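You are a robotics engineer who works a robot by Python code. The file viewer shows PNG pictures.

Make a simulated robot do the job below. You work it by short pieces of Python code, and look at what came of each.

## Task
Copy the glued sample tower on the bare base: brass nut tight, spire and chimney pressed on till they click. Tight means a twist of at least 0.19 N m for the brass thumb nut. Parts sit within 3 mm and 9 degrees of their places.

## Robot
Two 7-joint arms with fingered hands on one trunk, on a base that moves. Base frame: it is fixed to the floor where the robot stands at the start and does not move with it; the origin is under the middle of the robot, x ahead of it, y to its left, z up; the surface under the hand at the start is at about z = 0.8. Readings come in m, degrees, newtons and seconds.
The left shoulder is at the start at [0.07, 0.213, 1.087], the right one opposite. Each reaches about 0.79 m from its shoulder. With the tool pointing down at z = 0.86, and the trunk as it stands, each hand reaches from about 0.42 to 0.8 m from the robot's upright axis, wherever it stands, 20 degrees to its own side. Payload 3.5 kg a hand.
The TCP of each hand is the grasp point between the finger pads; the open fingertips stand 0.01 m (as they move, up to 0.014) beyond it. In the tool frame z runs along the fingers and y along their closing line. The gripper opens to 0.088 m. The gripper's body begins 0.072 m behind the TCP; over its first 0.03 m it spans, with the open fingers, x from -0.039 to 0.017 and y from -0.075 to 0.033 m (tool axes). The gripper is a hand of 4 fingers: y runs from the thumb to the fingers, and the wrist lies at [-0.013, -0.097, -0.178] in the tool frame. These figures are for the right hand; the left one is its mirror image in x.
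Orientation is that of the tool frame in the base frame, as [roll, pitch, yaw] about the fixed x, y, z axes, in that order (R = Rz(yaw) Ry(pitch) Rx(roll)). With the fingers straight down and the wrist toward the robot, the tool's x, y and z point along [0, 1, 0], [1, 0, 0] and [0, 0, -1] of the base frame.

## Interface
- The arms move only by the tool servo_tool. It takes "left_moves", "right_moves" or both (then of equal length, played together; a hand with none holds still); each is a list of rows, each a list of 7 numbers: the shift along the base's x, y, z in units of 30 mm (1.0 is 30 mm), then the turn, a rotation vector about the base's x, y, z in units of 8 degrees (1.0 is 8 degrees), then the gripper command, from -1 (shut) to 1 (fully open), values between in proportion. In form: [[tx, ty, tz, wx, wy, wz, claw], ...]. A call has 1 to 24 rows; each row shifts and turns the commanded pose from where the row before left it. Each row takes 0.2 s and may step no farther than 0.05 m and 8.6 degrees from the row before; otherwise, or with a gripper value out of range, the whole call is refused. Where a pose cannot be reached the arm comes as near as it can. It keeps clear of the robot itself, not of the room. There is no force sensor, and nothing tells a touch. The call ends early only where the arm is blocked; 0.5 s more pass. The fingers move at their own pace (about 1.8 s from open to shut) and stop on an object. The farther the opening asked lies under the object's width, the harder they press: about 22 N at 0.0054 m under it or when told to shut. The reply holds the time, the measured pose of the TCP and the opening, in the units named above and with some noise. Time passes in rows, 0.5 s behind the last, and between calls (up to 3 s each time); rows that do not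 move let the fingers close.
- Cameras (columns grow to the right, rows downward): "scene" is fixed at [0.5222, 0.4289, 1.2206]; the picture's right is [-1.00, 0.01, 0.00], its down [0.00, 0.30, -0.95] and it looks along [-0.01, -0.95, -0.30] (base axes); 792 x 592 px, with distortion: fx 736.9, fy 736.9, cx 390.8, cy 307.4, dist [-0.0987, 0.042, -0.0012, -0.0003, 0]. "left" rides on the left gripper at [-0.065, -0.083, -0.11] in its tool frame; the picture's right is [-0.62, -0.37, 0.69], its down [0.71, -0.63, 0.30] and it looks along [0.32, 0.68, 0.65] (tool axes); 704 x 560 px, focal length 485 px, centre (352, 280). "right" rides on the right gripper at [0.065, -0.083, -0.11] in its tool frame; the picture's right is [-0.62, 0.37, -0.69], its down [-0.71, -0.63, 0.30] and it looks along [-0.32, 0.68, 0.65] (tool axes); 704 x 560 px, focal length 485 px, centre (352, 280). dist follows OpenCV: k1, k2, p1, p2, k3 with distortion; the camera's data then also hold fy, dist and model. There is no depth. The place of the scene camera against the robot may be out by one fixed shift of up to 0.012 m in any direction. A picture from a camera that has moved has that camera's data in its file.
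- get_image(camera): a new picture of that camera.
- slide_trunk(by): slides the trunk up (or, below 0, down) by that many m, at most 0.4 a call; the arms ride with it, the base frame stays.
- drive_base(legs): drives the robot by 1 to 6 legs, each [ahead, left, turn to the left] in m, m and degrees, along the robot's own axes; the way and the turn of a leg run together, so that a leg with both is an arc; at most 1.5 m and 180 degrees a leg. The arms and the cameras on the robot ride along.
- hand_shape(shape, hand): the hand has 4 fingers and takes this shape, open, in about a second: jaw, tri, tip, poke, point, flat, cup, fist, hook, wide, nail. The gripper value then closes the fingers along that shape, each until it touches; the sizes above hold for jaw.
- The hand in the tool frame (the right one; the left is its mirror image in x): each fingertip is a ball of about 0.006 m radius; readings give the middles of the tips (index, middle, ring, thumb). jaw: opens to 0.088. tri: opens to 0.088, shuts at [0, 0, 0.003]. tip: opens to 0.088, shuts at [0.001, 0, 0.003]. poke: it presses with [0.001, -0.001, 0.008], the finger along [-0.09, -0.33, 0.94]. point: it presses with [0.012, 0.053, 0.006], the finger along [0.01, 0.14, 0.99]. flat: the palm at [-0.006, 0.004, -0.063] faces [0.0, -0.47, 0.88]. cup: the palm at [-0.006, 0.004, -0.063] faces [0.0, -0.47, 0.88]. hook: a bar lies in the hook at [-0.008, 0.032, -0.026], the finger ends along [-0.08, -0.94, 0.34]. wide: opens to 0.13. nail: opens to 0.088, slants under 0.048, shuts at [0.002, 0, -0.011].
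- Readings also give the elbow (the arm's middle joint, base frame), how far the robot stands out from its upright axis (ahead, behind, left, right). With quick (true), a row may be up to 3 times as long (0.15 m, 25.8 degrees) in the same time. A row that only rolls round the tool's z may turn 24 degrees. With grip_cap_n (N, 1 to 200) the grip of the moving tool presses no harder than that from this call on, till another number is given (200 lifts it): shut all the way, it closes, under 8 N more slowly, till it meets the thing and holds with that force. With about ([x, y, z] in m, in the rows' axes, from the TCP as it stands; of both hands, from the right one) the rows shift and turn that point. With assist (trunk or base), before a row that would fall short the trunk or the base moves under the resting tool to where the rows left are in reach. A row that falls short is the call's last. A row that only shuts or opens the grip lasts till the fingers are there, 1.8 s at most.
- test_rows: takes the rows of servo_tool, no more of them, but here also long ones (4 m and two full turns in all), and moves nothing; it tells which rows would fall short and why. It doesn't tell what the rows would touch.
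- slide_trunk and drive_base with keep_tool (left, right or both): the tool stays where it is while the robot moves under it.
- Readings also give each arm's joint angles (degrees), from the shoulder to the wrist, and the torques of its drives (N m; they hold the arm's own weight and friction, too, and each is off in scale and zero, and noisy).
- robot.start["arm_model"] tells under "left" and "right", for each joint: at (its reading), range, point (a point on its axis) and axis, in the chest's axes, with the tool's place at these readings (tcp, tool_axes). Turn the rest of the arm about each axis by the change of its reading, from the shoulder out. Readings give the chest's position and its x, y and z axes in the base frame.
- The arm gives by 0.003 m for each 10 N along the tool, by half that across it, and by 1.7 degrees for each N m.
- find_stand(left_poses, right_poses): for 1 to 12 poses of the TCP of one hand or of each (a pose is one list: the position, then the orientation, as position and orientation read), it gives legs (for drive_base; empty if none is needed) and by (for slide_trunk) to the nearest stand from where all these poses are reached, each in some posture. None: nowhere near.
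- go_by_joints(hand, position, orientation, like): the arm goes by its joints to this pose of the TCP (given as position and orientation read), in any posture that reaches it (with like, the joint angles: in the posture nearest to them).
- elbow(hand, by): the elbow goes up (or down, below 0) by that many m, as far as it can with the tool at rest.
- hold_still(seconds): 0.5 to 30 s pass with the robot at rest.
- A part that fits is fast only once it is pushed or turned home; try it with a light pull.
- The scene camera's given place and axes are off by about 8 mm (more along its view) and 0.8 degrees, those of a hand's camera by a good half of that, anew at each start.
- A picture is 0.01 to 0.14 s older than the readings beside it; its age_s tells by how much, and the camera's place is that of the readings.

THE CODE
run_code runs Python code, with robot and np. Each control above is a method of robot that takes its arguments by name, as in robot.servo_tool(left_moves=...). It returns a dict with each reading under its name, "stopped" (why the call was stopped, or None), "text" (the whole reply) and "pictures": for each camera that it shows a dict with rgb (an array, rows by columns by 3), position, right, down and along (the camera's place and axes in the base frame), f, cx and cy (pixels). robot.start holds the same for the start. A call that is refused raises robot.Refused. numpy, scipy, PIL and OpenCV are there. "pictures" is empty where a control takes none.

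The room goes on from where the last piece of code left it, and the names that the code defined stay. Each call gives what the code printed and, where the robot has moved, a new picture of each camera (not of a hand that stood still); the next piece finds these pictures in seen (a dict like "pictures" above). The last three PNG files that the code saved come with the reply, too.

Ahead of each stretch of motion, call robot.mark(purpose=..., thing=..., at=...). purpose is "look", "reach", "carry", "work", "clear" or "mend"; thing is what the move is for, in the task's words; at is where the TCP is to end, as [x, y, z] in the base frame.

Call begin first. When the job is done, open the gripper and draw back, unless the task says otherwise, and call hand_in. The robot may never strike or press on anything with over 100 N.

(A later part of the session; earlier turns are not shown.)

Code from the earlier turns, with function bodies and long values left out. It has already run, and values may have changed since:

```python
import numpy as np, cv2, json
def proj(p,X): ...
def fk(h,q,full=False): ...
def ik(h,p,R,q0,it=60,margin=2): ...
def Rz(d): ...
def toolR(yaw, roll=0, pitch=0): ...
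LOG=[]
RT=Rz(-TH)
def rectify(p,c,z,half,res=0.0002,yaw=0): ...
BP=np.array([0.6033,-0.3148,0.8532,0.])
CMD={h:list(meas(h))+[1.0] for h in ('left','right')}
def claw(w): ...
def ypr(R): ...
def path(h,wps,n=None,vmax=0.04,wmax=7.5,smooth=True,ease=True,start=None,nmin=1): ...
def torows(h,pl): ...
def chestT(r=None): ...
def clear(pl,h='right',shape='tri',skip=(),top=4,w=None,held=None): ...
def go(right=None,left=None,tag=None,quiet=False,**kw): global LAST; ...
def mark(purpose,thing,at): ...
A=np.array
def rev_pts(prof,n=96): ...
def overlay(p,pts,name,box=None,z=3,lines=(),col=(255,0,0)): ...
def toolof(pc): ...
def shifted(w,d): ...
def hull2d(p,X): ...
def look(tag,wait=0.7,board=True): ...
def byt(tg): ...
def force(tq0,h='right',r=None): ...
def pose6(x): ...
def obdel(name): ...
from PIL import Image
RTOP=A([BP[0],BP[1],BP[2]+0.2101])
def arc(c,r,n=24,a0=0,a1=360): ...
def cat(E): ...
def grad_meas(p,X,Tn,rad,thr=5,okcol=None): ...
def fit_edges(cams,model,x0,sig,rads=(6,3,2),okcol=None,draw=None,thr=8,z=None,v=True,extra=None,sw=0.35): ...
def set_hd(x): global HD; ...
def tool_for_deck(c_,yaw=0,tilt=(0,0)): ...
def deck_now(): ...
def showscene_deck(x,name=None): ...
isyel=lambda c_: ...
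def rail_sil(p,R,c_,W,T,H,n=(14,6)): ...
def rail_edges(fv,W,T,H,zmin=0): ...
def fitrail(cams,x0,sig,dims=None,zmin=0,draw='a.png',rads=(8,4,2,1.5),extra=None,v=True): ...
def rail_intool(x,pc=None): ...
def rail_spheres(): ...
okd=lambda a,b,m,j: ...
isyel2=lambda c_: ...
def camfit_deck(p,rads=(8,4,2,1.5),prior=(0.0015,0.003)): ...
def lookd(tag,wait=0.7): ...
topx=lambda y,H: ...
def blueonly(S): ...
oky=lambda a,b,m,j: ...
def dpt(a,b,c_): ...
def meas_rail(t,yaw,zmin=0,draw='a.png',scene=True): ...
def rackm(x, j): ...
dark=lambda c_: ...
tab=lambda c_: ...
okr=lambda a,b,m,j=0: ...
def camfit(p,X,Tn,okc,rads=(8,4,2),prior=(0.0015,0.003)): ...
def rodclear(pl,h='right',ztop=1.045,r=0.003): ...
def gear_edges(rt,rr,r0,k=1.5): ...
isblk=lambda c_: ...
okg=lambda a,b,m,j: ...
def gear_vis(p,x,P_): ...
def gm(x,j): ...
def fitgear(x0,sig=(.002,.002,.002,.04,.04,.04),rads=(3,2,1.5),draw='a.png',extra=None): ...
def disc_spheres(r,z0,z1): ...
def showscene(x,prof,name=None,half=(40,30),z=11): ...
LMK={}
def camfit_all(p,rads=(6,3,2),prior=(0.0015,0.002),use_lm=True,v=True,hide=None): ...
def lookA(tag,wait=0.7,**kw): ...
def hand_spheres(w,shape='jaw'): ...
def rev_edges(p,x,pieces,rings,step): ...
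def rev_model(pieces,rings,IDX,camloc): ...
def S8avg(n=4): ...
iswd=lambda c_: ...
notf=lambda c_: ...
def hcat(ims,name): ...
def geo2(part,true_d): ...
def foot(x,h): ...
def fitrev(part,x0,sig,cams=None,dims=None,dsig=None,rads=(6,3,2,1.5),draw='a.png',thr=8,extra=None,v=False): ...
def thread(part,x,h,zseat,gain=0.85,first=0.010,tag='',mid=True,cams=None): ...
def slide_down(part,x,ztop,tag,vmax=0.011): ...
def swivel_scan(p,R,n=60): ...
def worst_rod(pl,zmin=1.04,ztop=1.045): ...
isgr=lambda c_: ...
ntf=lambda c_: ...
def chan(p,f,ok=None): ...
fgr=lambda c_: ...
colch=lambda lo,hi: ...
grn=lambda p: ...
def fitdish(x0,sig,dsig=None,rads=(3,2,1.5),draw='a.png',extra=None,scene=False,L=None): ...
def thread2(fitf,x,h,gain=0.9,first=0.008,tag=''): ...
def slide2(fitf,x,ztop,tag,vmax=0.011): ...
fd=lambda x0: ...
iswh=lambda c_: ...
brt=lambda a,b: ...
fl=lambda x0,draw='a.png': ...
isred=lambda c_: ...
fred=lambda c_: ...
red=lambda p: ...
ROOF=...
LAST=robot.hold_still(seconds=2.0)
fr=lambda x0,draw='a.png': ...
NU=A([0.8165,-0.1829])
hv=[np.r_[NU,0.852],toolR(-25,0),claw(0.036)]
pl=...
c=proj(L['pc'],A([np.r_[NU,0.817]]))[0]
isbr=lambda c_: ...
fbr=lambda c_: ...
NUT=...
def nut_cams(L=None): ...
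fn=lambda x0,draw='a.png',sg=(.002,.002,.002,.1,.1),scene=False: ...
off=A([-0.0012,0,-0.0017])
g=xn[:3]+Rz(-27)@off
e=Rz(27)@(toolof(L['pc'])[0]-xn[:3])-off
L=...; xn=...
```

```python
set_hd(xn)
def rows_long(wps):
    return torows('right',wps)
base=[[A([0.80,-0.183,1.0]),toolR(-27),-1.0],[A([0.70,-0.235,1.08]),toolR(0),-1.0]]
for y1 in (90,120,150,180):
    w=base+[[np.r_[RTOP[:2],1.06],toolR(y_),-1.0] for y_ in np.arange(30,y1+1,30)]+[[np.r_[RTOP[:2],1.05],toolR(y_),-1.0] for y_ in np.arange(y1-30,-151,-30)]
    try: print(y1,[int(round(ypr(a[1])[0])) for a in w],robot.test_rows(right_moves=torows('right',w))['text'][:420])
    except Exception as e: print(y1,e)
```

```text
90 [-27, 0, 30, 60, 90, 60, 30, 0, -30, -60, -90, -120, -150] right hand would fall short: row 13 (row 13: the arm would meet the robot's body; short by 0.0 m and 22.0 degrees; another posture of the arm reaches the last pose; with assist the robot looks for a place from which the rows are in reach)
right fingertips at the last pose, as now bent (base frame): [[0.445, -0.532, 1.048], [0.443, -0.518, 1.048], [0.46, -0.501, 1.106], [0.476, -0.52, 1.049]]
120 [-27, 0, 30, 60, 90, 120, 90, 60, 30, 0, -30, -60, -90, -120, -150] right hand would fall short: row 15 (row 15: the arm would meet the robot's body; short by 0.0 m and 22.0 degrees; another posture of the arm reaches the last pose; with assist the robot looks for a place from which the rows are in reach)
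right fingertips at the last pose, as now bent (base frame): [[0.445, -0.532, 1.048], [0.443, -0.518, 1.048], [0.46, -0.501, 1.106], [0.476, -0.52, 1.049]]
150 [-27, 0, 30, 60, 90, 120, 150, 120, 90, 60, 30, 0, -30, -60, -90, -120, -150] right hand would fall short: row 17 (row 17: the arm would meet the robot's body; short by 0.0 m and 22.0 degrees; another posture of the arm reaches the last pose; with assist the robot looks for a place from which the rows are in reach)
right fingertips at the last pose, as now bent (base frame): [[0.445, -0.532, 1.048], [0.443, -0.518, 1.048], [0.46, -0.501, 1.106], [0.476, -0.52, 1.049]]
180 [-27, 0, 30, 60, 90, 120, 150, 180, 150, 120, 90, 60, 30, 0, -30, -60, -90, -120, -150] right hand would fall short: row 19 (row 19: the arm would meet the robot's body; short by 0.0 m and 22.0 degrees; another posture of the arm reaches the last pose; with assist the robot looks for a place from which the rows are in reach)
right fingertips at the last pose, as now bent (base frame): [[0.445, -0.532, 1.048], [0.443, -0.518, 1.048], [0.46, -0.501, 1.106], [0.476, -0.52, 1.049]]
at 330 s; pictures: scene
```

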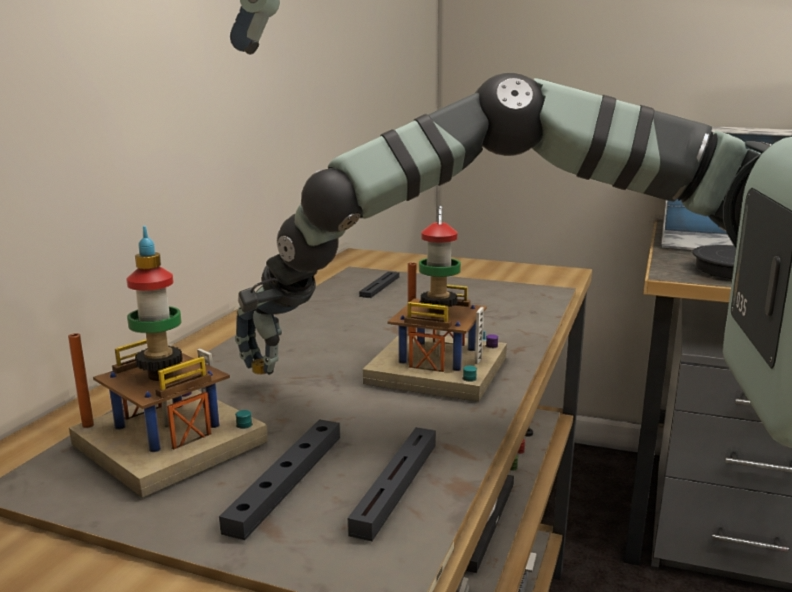

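```python
y0=np.degrees(xn[5]); yq=y0+177
hv=tool_for_deck(RTOP+[0,0,0.0165],yq)
wps=[tool_for_deck([0.808,-0.183,0.94],y0+12),tool_for_deck([0.765,-0.205,1.06],y0+48),tool_for_deck([0.66,-0.29,1.085],y0+125),tool_for_deck(RTOP+[0.002,0.002,0.028],yq-8),hv]
pl=path('right',wps,vmax=0.04,wmax=8.2,n=24); rows=A(torows('right',pl)); print(np.linalg.norm(rows[:,:3],axis=1).max()*0.03,np.linalg.norm(rows[:,3:6],axis=1).max()*8)
clear(pl,shape='tri',held=disc_spheres(0.013,-0.012,0),w=0.021,top=4); rodclear(pl); worst_rod(pl)
cp,cR=chestT(); q=A(LAST['right_joint angles'])
for p,R,c_ in pl: q,e=ik('right',cR.T@(p-cp),cR.T@R,q)
for y_ in range(150,-121,-30):
    for k in (20,10,0): q,e=ik('right',cR.T@(np.r_[RTOP[:2],1.05]-cp),cR.T@toolR(min(150,y_+k)),q)
    print(y_,q.round(),round(e*1000,1),(fk('right',q,True)[2][3]@cR.T+cp).round(2))
```

```text
0.03856407717915729 7.96848
n 24 ik 0.1 q [ 146.   24.    3.   74.  -10. -104. -135.] clear mm: [('rod', 7, 24, 61), ('roofU', 27, 24, 57), ('sampledeck', 30, 1, 55), ('floor', 35, 1, 59)]
rod clearance (forearm,hand): [(81, 151), (91, 144), (102, 140), (110, 138), (120, 134), (133, 136), (146, 140), (153, 140), (153, 134), (154, 125), (156, 114), (159, 104), (164, 96), (168, 85), (173, 74), (177, 63), (180, 53), (180, 45), (178, 36), (176, 27), (174, 21), (170, 16), (164, 10), (159, 4)] elbow [ 0.421 -0.384  1.297]
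worst forearm clearance [2, 0, 3, 5, 19, 24, 27, 38, 32, 40, 48, 43, 27, 23, 26, 29, 31, 31, 31, 30, 29, 26, 21, 18]
150 [ 147.   25.    2.   76.  -10. -101. -136.] 0.2 [ 0.42 -0.39  1.3 ]
120 [ 154.   34.    6.   84.    5.  -87. -120.] 0.0 [ 0.39 -0.43  1.3 ]
90 [ 165.   43.    8.   95.   17.  -67. -102.] 0.0 [ 0.35 -0.48  1.29]
60 [168.  60.  29. 105.  51. -40. -89.] 0.0 [ 0.33 -0.53  1.24]
30 [168.  64.  38. 116.  63. -18. -59.] 0.0 [ 0.33 -0.54  1.23]
0 [166.  54.  40. 122.  70.  -8. -22.] 0.0 [ 0.33 -0.51  1.27]
-30 [161.  38.  41. 120.  79. -10.  12.] 0.0 [ 0.36 -0.44  1.31]
-60 [158.  21.  35. 111.  82. -23.  36.] 0.0 [ 0.37 -0.36  1.34]
-90 [152.   5.  22.  96.  82. -44.  50.] 0.0 [ 0.39 -0.28  1.34]
-120 [142. -12.  -3.  80.  82. -74.  54.] 0.0 [ 0.42 -0.2   1.3 ]
at 330 s; pictures: none, as the robot has not moved
```

```python
go(pl); L=lookA('o_nut'); xn=fn(deck_now(),scene=True); foot(xn,0.012)
```

```text
t335.7 right at [ 0.614  -0.3243  1.0612] ypr [150.2   1.3  -0.4] err mm [-1.2 -1.4  2. ] deg [0.08 0.16 0.33] w 0.0208 
  q [147.0, 23.6, 2.6, 74.2, -7.6, -104.1, -137.1] tq [13.39, -5.23, 2.63, -4.2, -0.18, -0.37, 0.07] elb [ 0.419 -0.384  1.297] chest [ 0.1269 -0.1     1.0867]
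  camfit n deck/board/lm 110 22 0 d mm [-1.09  0.86 -1.28] deg [-0.01 -0.01 -0.15] deck mm [ 0.3  -0.64] deg 0.35
[o_nut] pose [ 0.616  -0.3254  1.0594] [150.2    1.22  -0.35] | est-cmd mm [ 0.79 -2.4   0.19] deg [0.12 0.08 0.33] w 0.0208 q [ 147.   24.    3.   74.   -8. -104. -137.]
part [ 0.6157 -0.3242  1.0604] tilt [ 2.09 -0.39] TCP-part mm (along,left,up) [-0.8   0.87 -0.99] off rod [ 0.72 -1.68 16.13] 
foot off rod mm [ 0.28 -1.6   4.14]
at 336 s; pictures: scene, right, a.png
```

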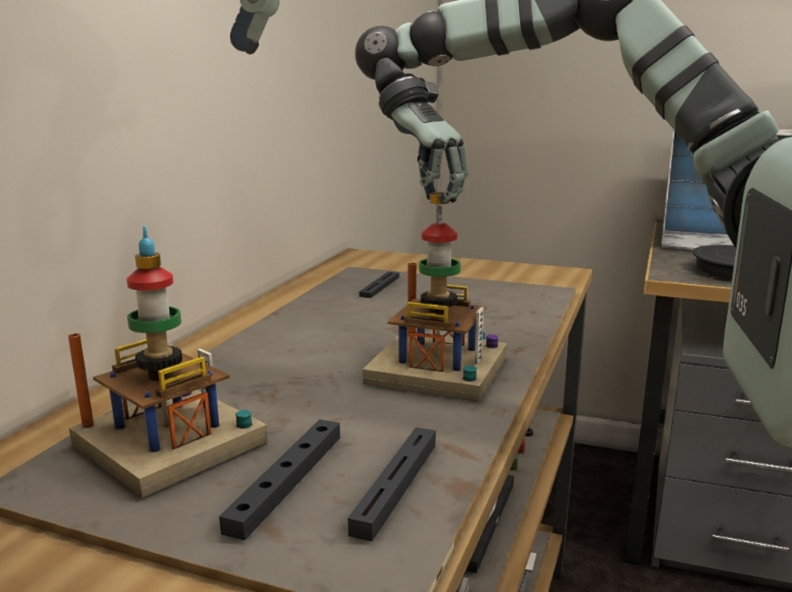

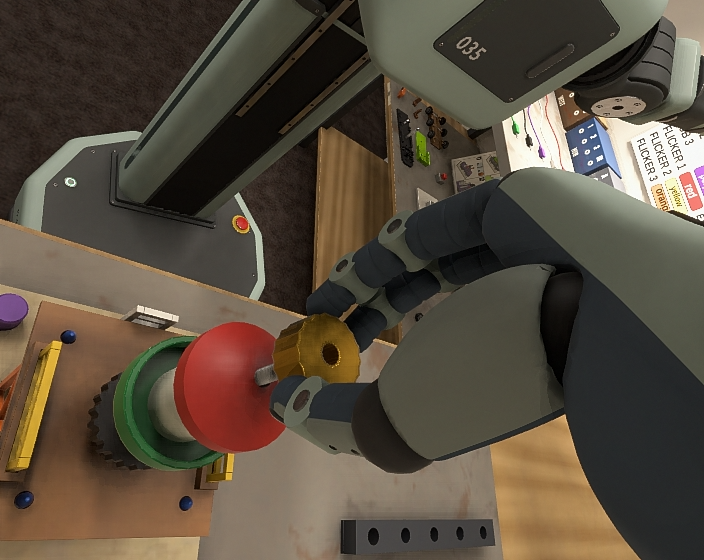

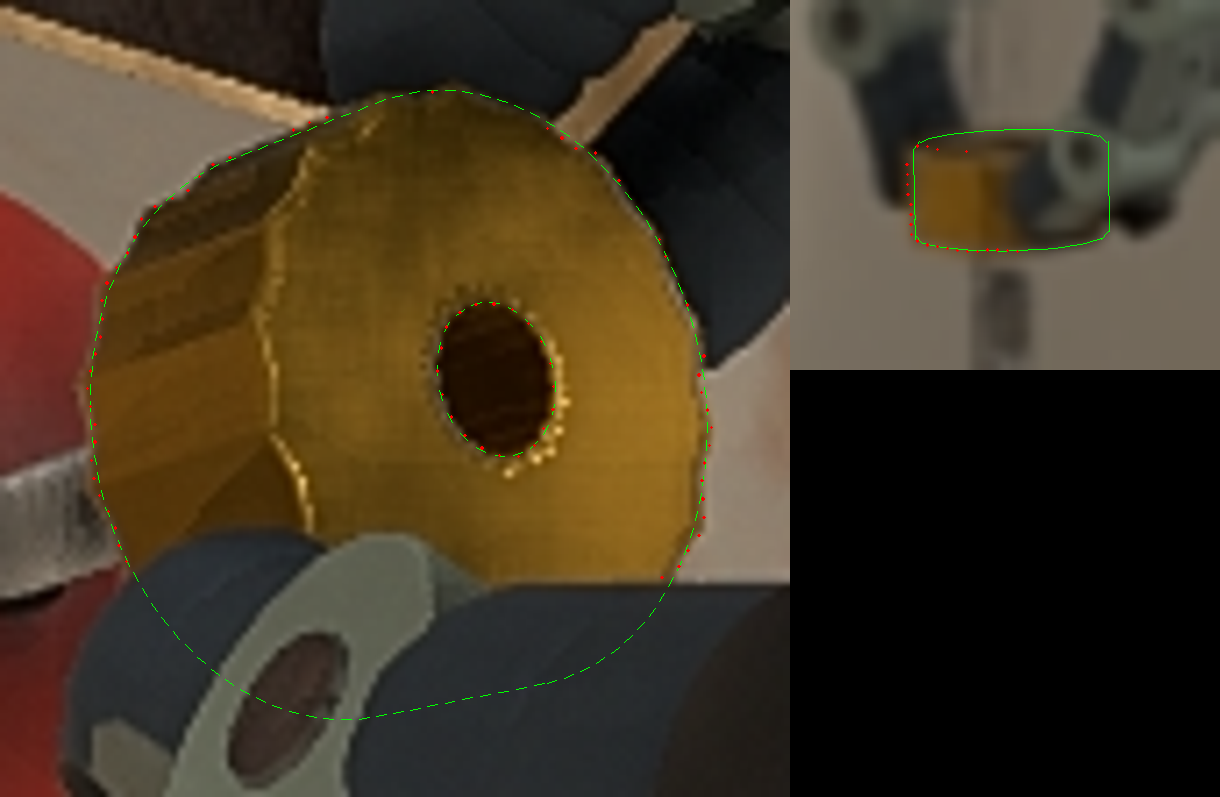

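```python
pc=L['pc']; rd=hull2d(pc,rev_pts([(0.003,-0.0228),(0.003,-0.001),(0.002,0)])+RTOP); rf=hull2d(pc,rev_pts([(0.009,0),(0.024,-0.012),(0.024,-0.02)])+[RTOP[0],RTOP[1],1.021])
i1=overlay(pc,[],None,[165,305,365,465],4.5,lines=[np.vstack([rd,rd[:1]]),np.vstack([rf,rf[:1]])])
ph=byt('h_nut')['pc']; im=rectify(ph,[0.8169,-0.1825],0.8225,0.018,0.00005); hcat([i1,Image.fromarray(np.clip(im*1.5,0,255).astype(np.uint8))],'a.png')
```

```text
at 336 s; pictures: a.png
```

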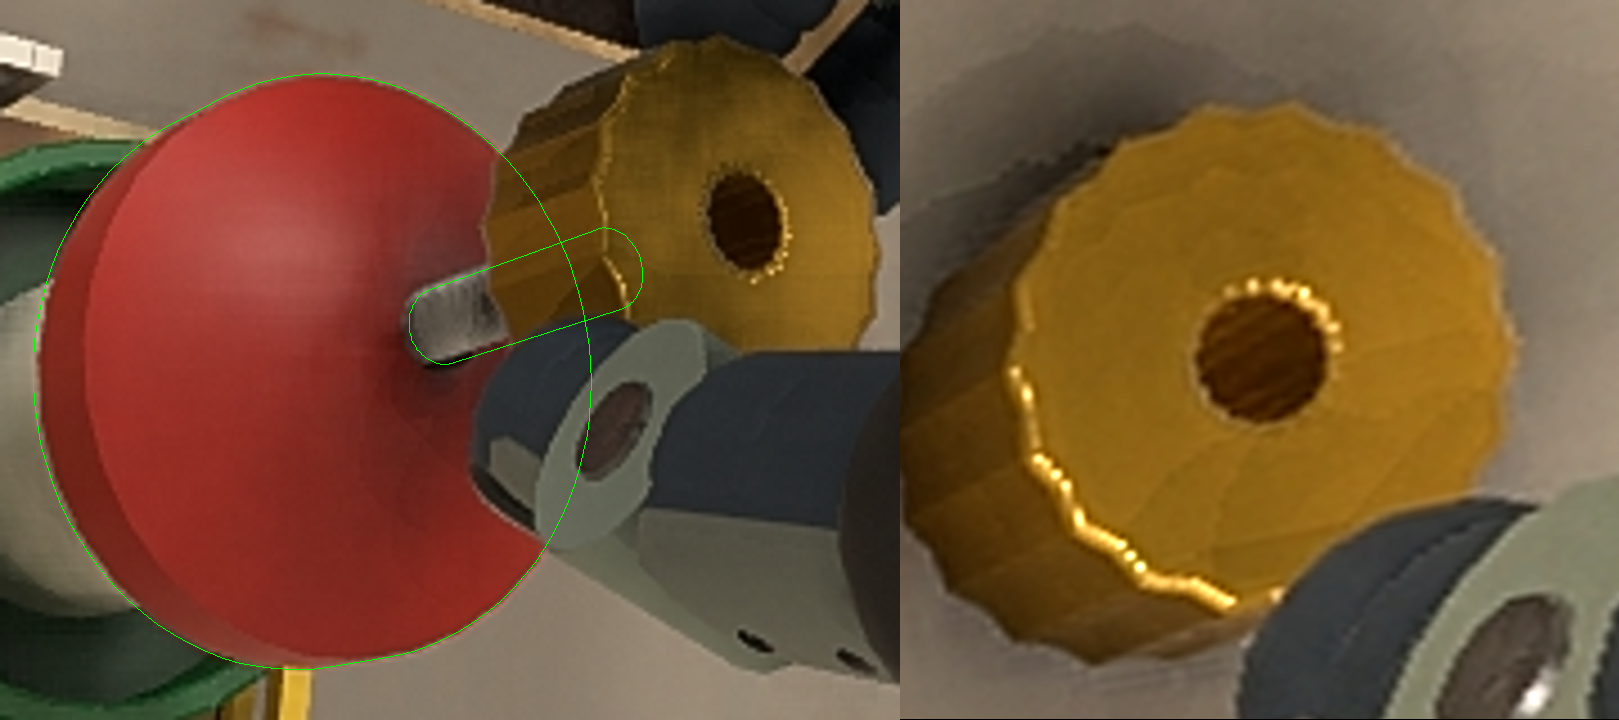

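```python
def star(r1,r2,z,fr=(0.3,0.7)):
    th=np.radians(np.arange(37)*10); r=np.where(np.arange(37)%2==0,r1,r2); V=np.c_[r*np.cos(th),r*np.sin(th),0*th+z]
    P_=np.vstack([V[:-1]*(1-f)+V[1:]*f for f in fr]); T_=np.vstack([V[1:]-V[:-1]]*len(fr)); return P_,T_/np.linalg.norm(T_,axis=1)[:,None]
ND=A([0.0130,0.0124,0.0121,0.00325,0.0004])
oknut=lambda a,b,m,j:((isbr(a)^isbr(b))|(isbr(a)&isbr(b)&(np.maximum(a[:,0],b[:,0])>1.5*np.minimum(a[:,0],b[:,0]))))&~((a[:,1]>a[:,0])|(b[:,1]>b[:,0]))
def fitnut(x0,sig=(.002,.002,.002,.08,.08,.1),dsig=None,L=None,rads=(3,2,1.5),draw='a.png',hole=True,search=True,extra=None,v=False):
    pc=(L or LOG[-1])['pc']; nd=5 if dsig is not None else 0; best=None
    for k in ((0,5,10,15) if search else (0,)):
        xin=np.r_[x0[:5],x0[5]+np.radians(k),ND[:nd]]; Rb,c_=pose6(xin[:6]); cl=Rb.T@(pc['position']-c_); d_=cl[:2]/np.linalg.norm(cl[:2])
        P0=star(1,1,0)[0][:,:2]@d_; far=P0<-0.12; near=P0>0.3
        def md(y,j):
            d=y[6:] if nd else ND; a=star(d[0],d[1],-d[4]); b=star(d[0],d[1],-d[2]+d[4]); P_,T_=cat([(a[0][far],a[1][far]),(b[0][near],b[1][near])]+([arc((0,0,0),d[3],20)] if hole else [])); Rb,c_=pose6(y[:6]); return P_@Rb.T+c_,T_@Rb.T
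        x=fit_edges([pc],md,xin,np.r_[sig,dsig if nd else []],rads=rads,okcol=oknut,thr=5,v=False,extra=extra)
        ok,m,n=grad_meas(pc,*md(x,0),1.5,5,lambda a,b,m:oknut(a,b,m,0)); e=np.mean(np.minimum(abs(((proj(pc,md(x,0)[0])-m)*n).sum(1)[ok]),0.7))
        if best is None or e<best[0]: best=(e,x,md,int(ok.sum()))
    e,x,md,n=best
    if draw: fit_edges([pc],md,x,np.full(len(x),1e-7),rads=(1.5,),okcol=oknut,thr=5,v=False,draw=draw)
    tp,tR=toolof(pc); print('nut',x[:3].round(4),'tilt',np.degrees(x[3:5]).round(2),'phase',round(np.degrees(x[5])%20,1),'n',n,'e',round(e,2),'TCP-nut',(Rz(-ypr(tR)[0])@(tp-x[:3])*1000).round(2),'off rod',((x[:3]-RTOP)*1000).round(2),(x[6:]*1000).round(2) if nd else ''); return x
x_=fitnut(np.r_[0.8169,-0.1825,0.8225,0,0,0],sig=(.002,.002,1e-5,1e-4,1e-4,.1),dsig=[.0005,.0005,1e-5,.0005,.0003],L=byt('h_nut'),draw='b.png')
ND=x_[6:].copy()
xn=fitnut(xn); foot(xn,0.012)
```

```text
nut [ 0.817  -0.1826  0.8225] tilt [-0. -0.] phase 12.6 n 77 e 0.16 TCP-nut [-0.11 -0.89 29.56] off rod [ 202.05  139.94 -221.73] [12.97 12.3  12.1   3.24  0.41]
nut [ 0.6157 -0.3243  1.0605] tilt [ 1.47 -0.32] phase 11.7 n 62 e 0.22 TCP-nut [-0.72  0.79 -1.15] off rod [ 0.75 -1.79 16.29] 
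foot off rod mm [ 0.44 -1.72  4.29]
at 336 s; pictures: b.png, a.png
```

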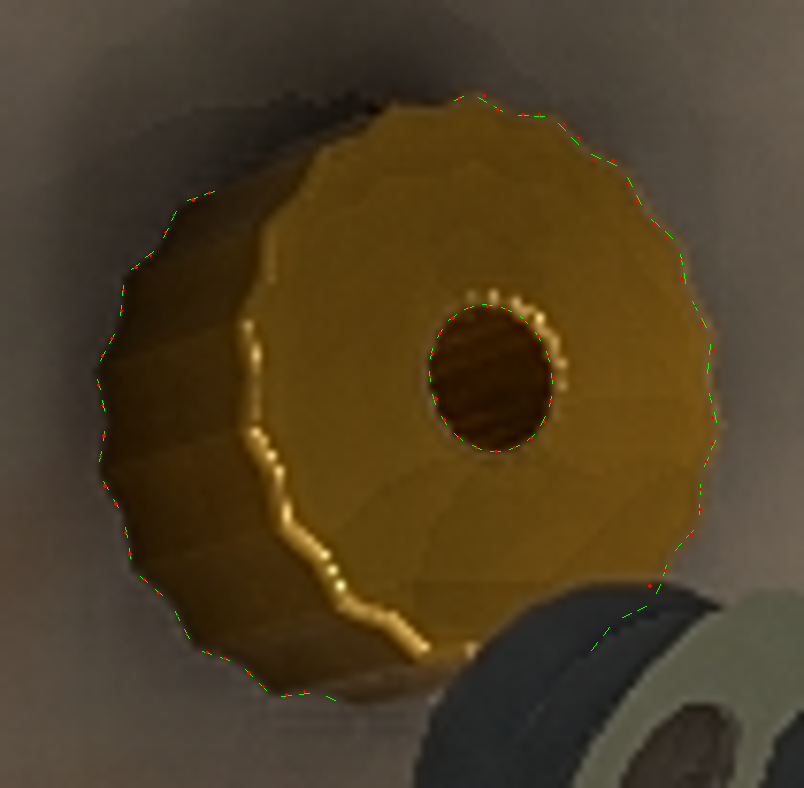

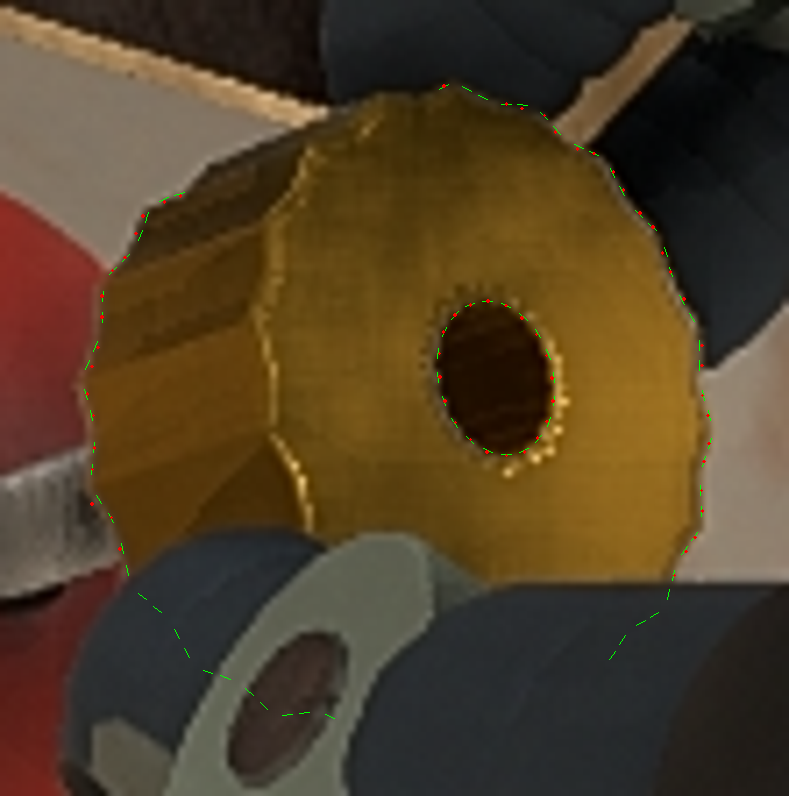

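```python
set_hd(xn); w=tool_for_deck(RTOP+[0,-0.0001,0.0133],np.degrees(xn[5]))
go([shifted(w,[0,0,0.0015]),w],quiet=True); L=lookA('p_nut'); xn=fitnut(deck_now(),search=False,draw=None); foot(xn,0.012); tq0=A(LAST['right_joint torques'])
def show_rod(name='a.png',x=None):
    pc=LOG[-1]['pc']; rd=hull2d(pc,rev_pts([(0.003,-0.0228),(0.003,-0.001),(0.002,0)])+RTOP)
    i1=overlay(pc,[],None,[215,295,385,445],5,lines=[np.vstack([rd,rd[:1]])]); S8=S8avg(6); c=proj(S8,RTOP[None])[0]; ln=[]
    for pts in [rev_pts([(0.003,-0.0228),(0.003,-0.001),(0.002,0)])+RTOP]+([rev_pts([(0.0128,0),(0.0128,-0.012)])@pose6(x[:6])[0].T+x[:3]] if x is not None else []):
        h=hull2d(S8,pts); ln.append(np.vstack([h,h[:1]]))
    hcat([i1,overlay(S8,[],None,np.r_[c-[30,25],c+[30,37]],12,lines=ln)],name)
show_rod(x=xn)
```

```text
camfit n deck/board/lm 103 24 0 d mm [-0.16  1.57  0.09] deg [-0.02 -0.01 -0.18] deck mm [ 0.22 -0.59] deg 0.32
[p_nut] pose [ 0.6148 -0.3229  1.0565] [150.17   1.17   1.16] | est-cmd mm [-0.46  0.81  0.08] deg [-0.39  0.14 -0.01] w 0.0208 q [ 148.   23.    2.   76.   -8. -102. -137.]
nut [ 0.6145 -0.3217  1.0575] tilt [-0.01  0.38] phase 12.3 n 60 e 0.22 TCP-nut [-0.79  0.82 -1.08] off rod [-0.47  0.77 13.31] 
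foot off rod mm [-0.47  0.69  1.31]
at 337 s; pictures: scene, right, a.png
```

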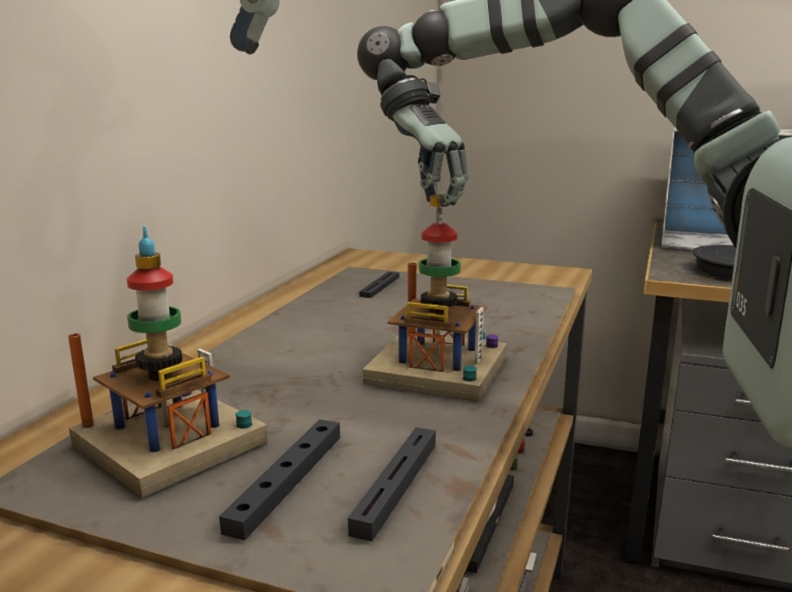

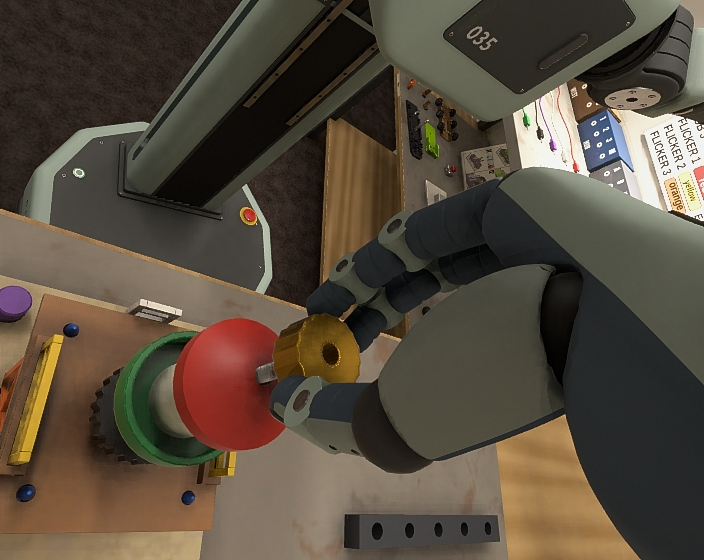

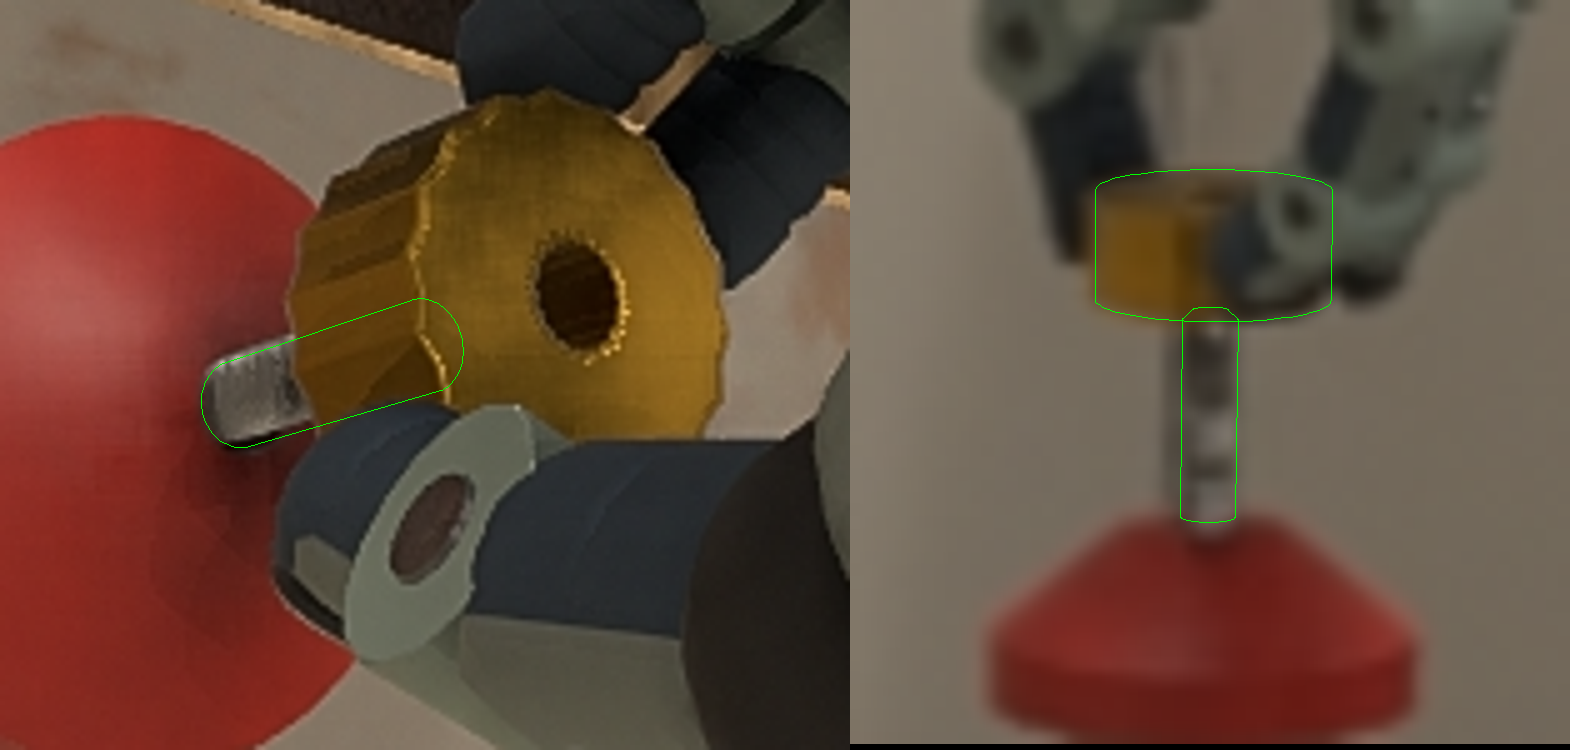

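```python
set_hd(xn); w=shifted(CMD['right'],[0.00015,-0.00055,-0.0004])
go([w,shifted(w,[0,0,-0.0014]),shifted(w,[0,0,-0.0032])],quiet=True); L=lookA('i_nut'); xn=fitnut(deck_now(),search=False,draw=None); foot(xn,0.012); print('force',force(tq0).round(1)); show_rod(x=xn)
```

```text
camfit n deck/board/lm 104 25 0 d mm [-0.37  1.19 -0.83] deg [-0.   -0.01 -0.07] deck mm [ 0.23 -0.58] deg 0.31
[i_nut] pose [ 0.6156 -0.3234  1.0526] [150.13   0.88   1.3 ] | est-cmd mm [ 0.64 -0.02 -0.24] deg [ 0.19 -0.27 -0.03] w 0.0208 q [ 148.   23.    1.   76.   -9. -101. -137.]
nut [ 0.6151 -0.3221  1.0535] tilt [0.65 0.89] phase 11.7 n 61 e 0.23 TCP-nut [-1.09  0.92 -0.87] off rod [0.11 0.44 9.27] 
foot off rod mm [-0.03  0.25 -2.73]
force [-0.3  0.6  0.3]
at 338 s; pictures: scene, right, a.png
```

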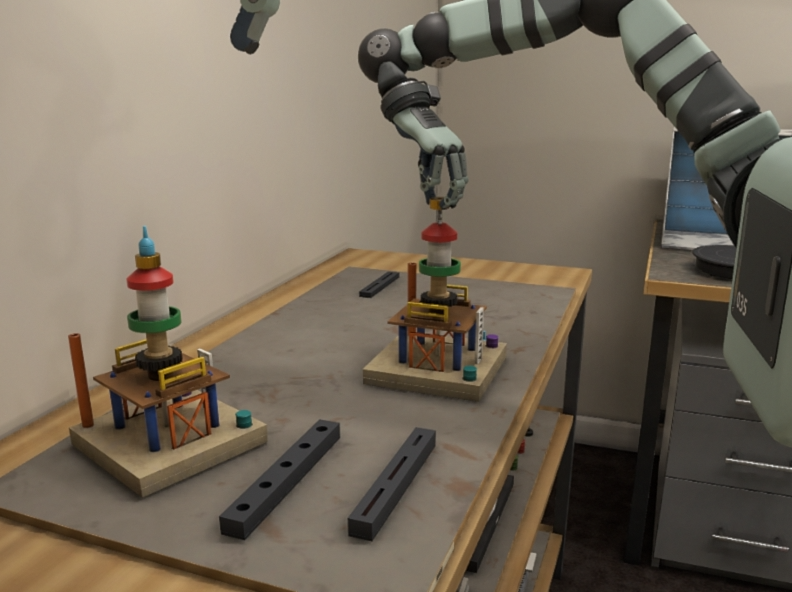

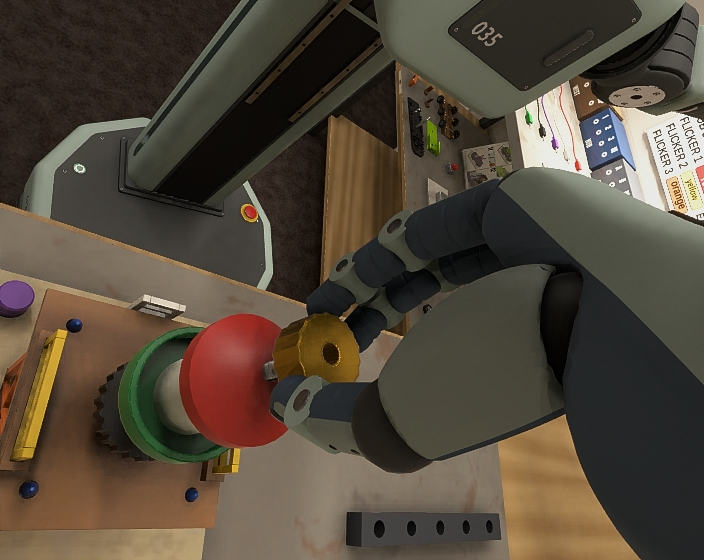

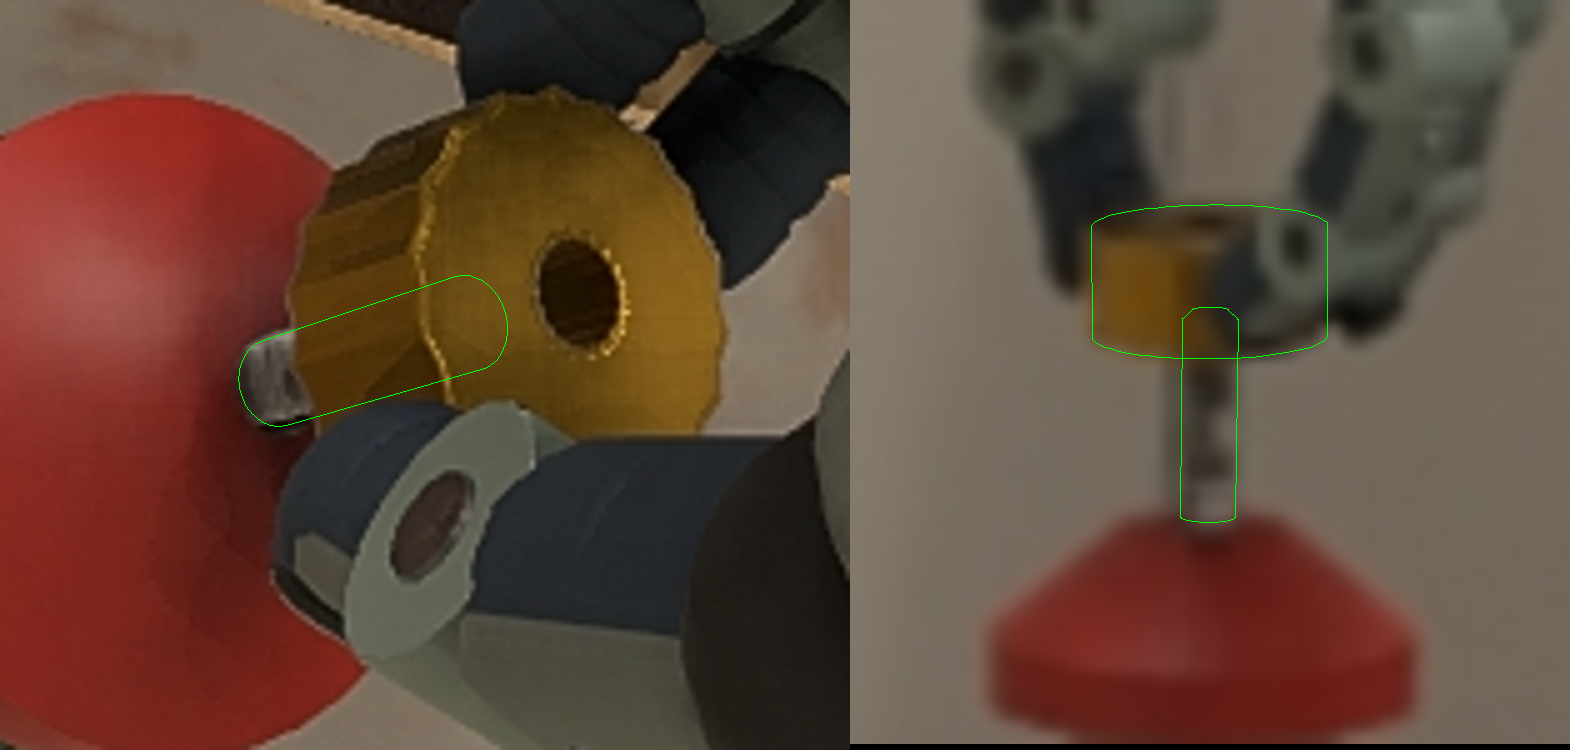

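```python
import time, inspect
from PIL import Image
r=robot.get_image(camera='right'); s=robot.get_image(camera='scene')
print(r.keys())
Image.fromarray(r['pictures']['right']['rgb']).resize((1408,1120),Image.LANCZOS).save('a.png')
Image.fromarray(s['pictures']['scene']['rgb']).resize((1584,1184),Image.LANCZOS).save('b.png')
print(LAST['text'])
print(ND)
```

```text
dict_keys(['stopped', 'text', 'taken', 'pictures'])
clock: 337.6
left_position: [0.6272, 0.0636, 1.2718]
left_orientation: [135.1, 0.1, 78.6]
left_grip_width: 0.0877
left_shape: jaw
left_fingertips: [[-0.0046, 0.0495, 0.0015], [0.0089, 0.0496, 0.0023], [0.023, 0.0502, 0.0007], [0.0002, -0.0505, 0.0016]]
left_joint angles: [157.3, 67.1, 78.7, 115.0, 69.2, 15.5, -44.2]
left_joint torques: [5.64, -8.12, 4.11, -2.82, -1.06, 0.46, -0.02]
left_elbow: [0.3016, 0.3019, 1.2171]
right_position: [0.4595, -0.5219, 1.0547]
right_orientation: [-178.8, -0.9, -140.9]
right_grip_width: 0.0208
right_shape: tri
right_fingertips: [[0.0069, 0.0152, 0.003], [-0.0067, 0.0159, 0.0031], [-0.0205, -0.003, -0.056], [0.0018, -0.0166, 0.0014]]
right_joint angles: [147.9, 22.9, 1.2, 76.5, -8.6, -101.1, -137.2]
right_joint torques: [12.68, -5.32, 2.19, -4.36, -0.3, -0.08, 0.02]
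right_elbow: [0.2487, -0.5039, 1.3027]
right joints allow a turn about the tool's z of: [270.0, -80.0]
trunk travel left (down, up): [-0.65, 0.19]
robot x, y, heading: [0.0773, -0.1366, -11.4]
stands out: [0.578, 0.265, 0.542, 0.432]
chest position: [0.0823, -0.1387, 1.0867]
chest axes: [[0.9806, -0.1961, -0.0024], [0.1961, 0.9806, -0.0003], [0.0024, -0.0002, 1.0]]
[0.013  0.0123 0.0121 0.0032 0.0004]
at 338 s; pictures: a.png, b.png
```

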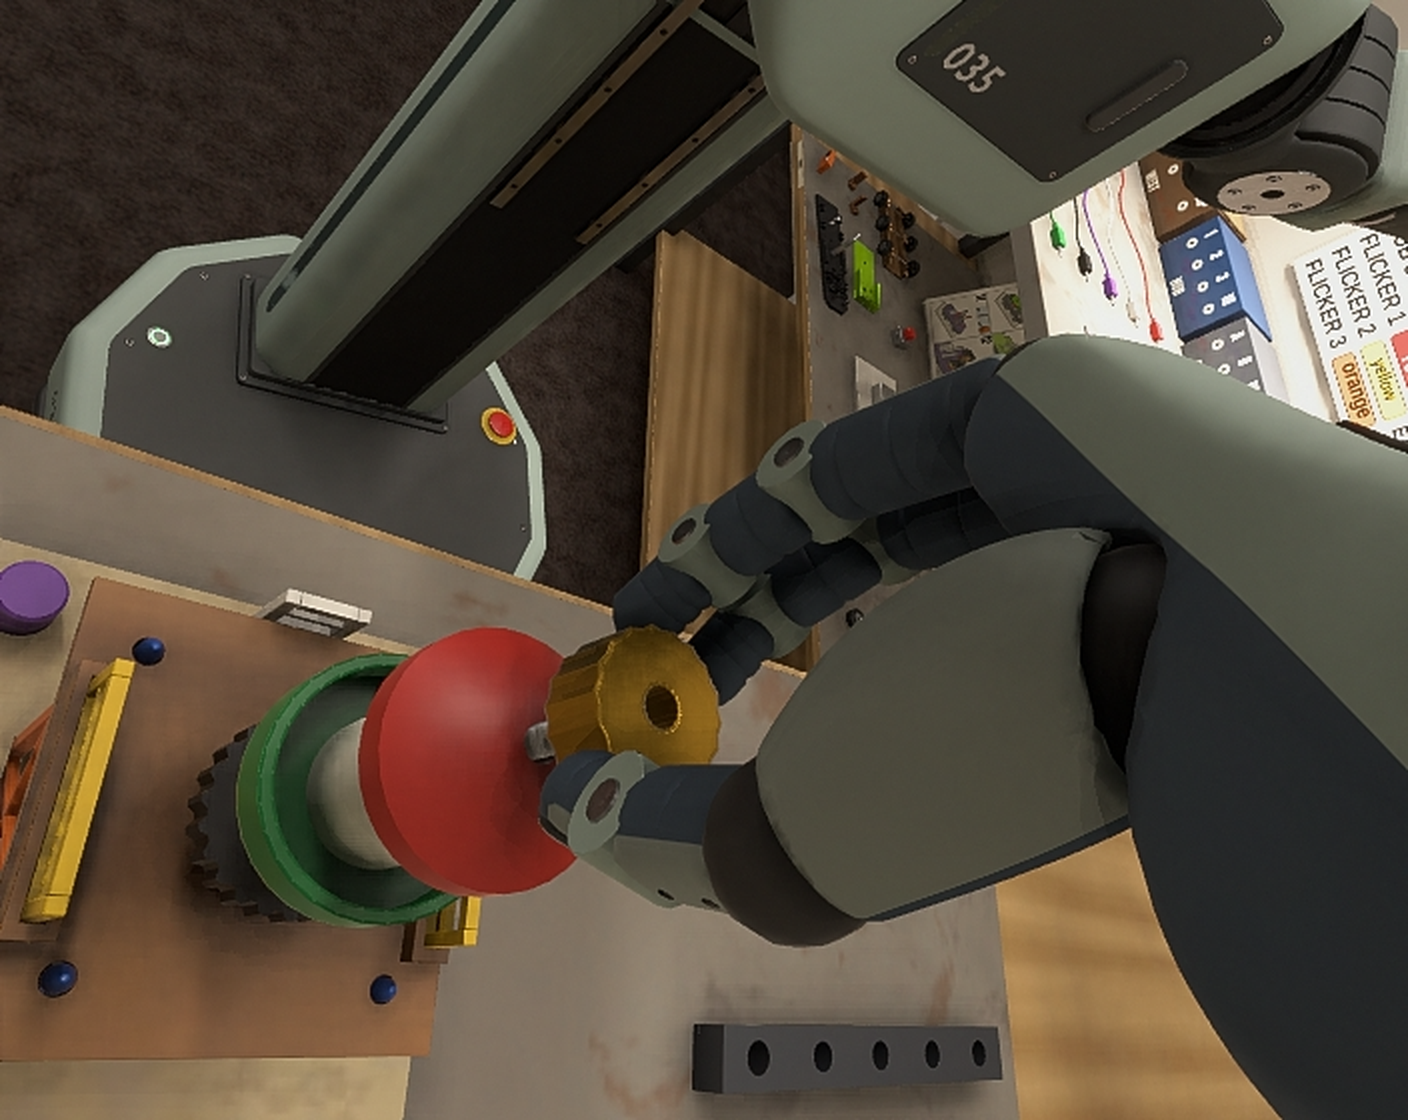

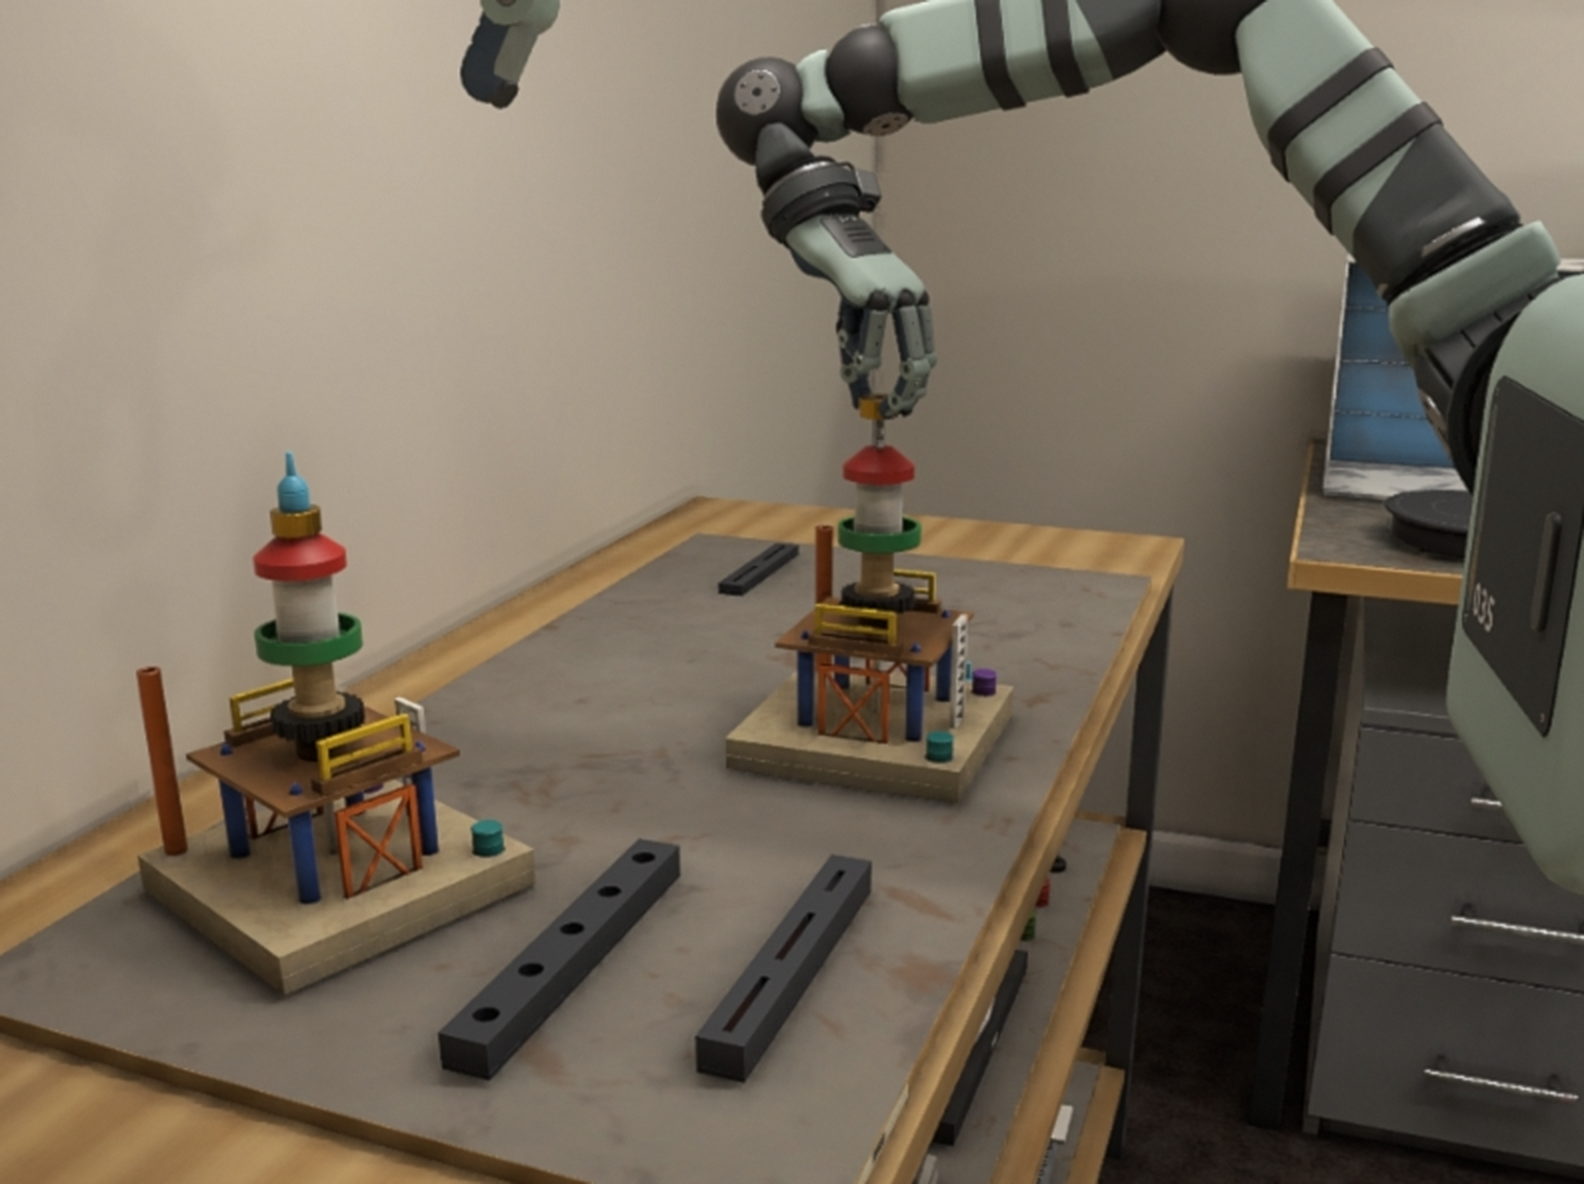

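```python
mark('work','brass nut',[0.615,-0.3225,1.033])
set_hd(xn); yw=np.degrees(xn[5])
w=tool_for_deck([RTOP[0],RTOP[1],xn[2]-0.0035],yw,tilt=xn[3:5]*0.5)
go(path('right',[w],n=2),quiet=False)
L=lookA('n1'); x0=deck_now(); xn=fitnut(x0,search=False); print('slip mm',((xn[:3]-x0[:3])*1000).round(2),'F',force(tq0).round(1))
```

```text
t338.4 right at [ 0.6149 -0.3232  1.0512] ypr [150.1   0.2   1.2] err mm [-0.6  0.6  2.1] deg [ 0.19  0.07 -0.03] w 0.0204 
  q [147.8, 23.3, 1.1, 77.0, -8.9, -100.3, -137.4] tq [12.72, -4.91, 2.79, -4.57, -0.37, 0.02, -0.03] elb [ 0.417 -0.385  1.301] chest [ 0.1264 -0.0996  1.0867]
  camfit n deck/board/lm 106 23 0 d mm [-0.3   1.72 -1.51] deg [ 0.05 -0.15 -0.04] deck mm [ 0.09 -0.52] deg 0.32
[n1] pose [ 0.6156 -0.3235  1.0485] [150.11   0.39   1.23] | est-cmd mm [ 0.15  0.38 -0.6 ] deg [ 0.01  0.15 -0.02] w 0.0204 q [ 148.   23.    1.   77.   -9. -100. -137.]
nut [ 0.615  -0.3221  1.0495] tilt [0.83 0.35] phase 11.6 n 60 e 0.2 TCP-nut [-1.2   0.88 -0.96] off rod [0.05 0.41 5.25] 
slip mm [-0.11  0.02  0.08] F [0.5 1.3 0.4]
at 338 s; pictures: scene, right, a.png
```

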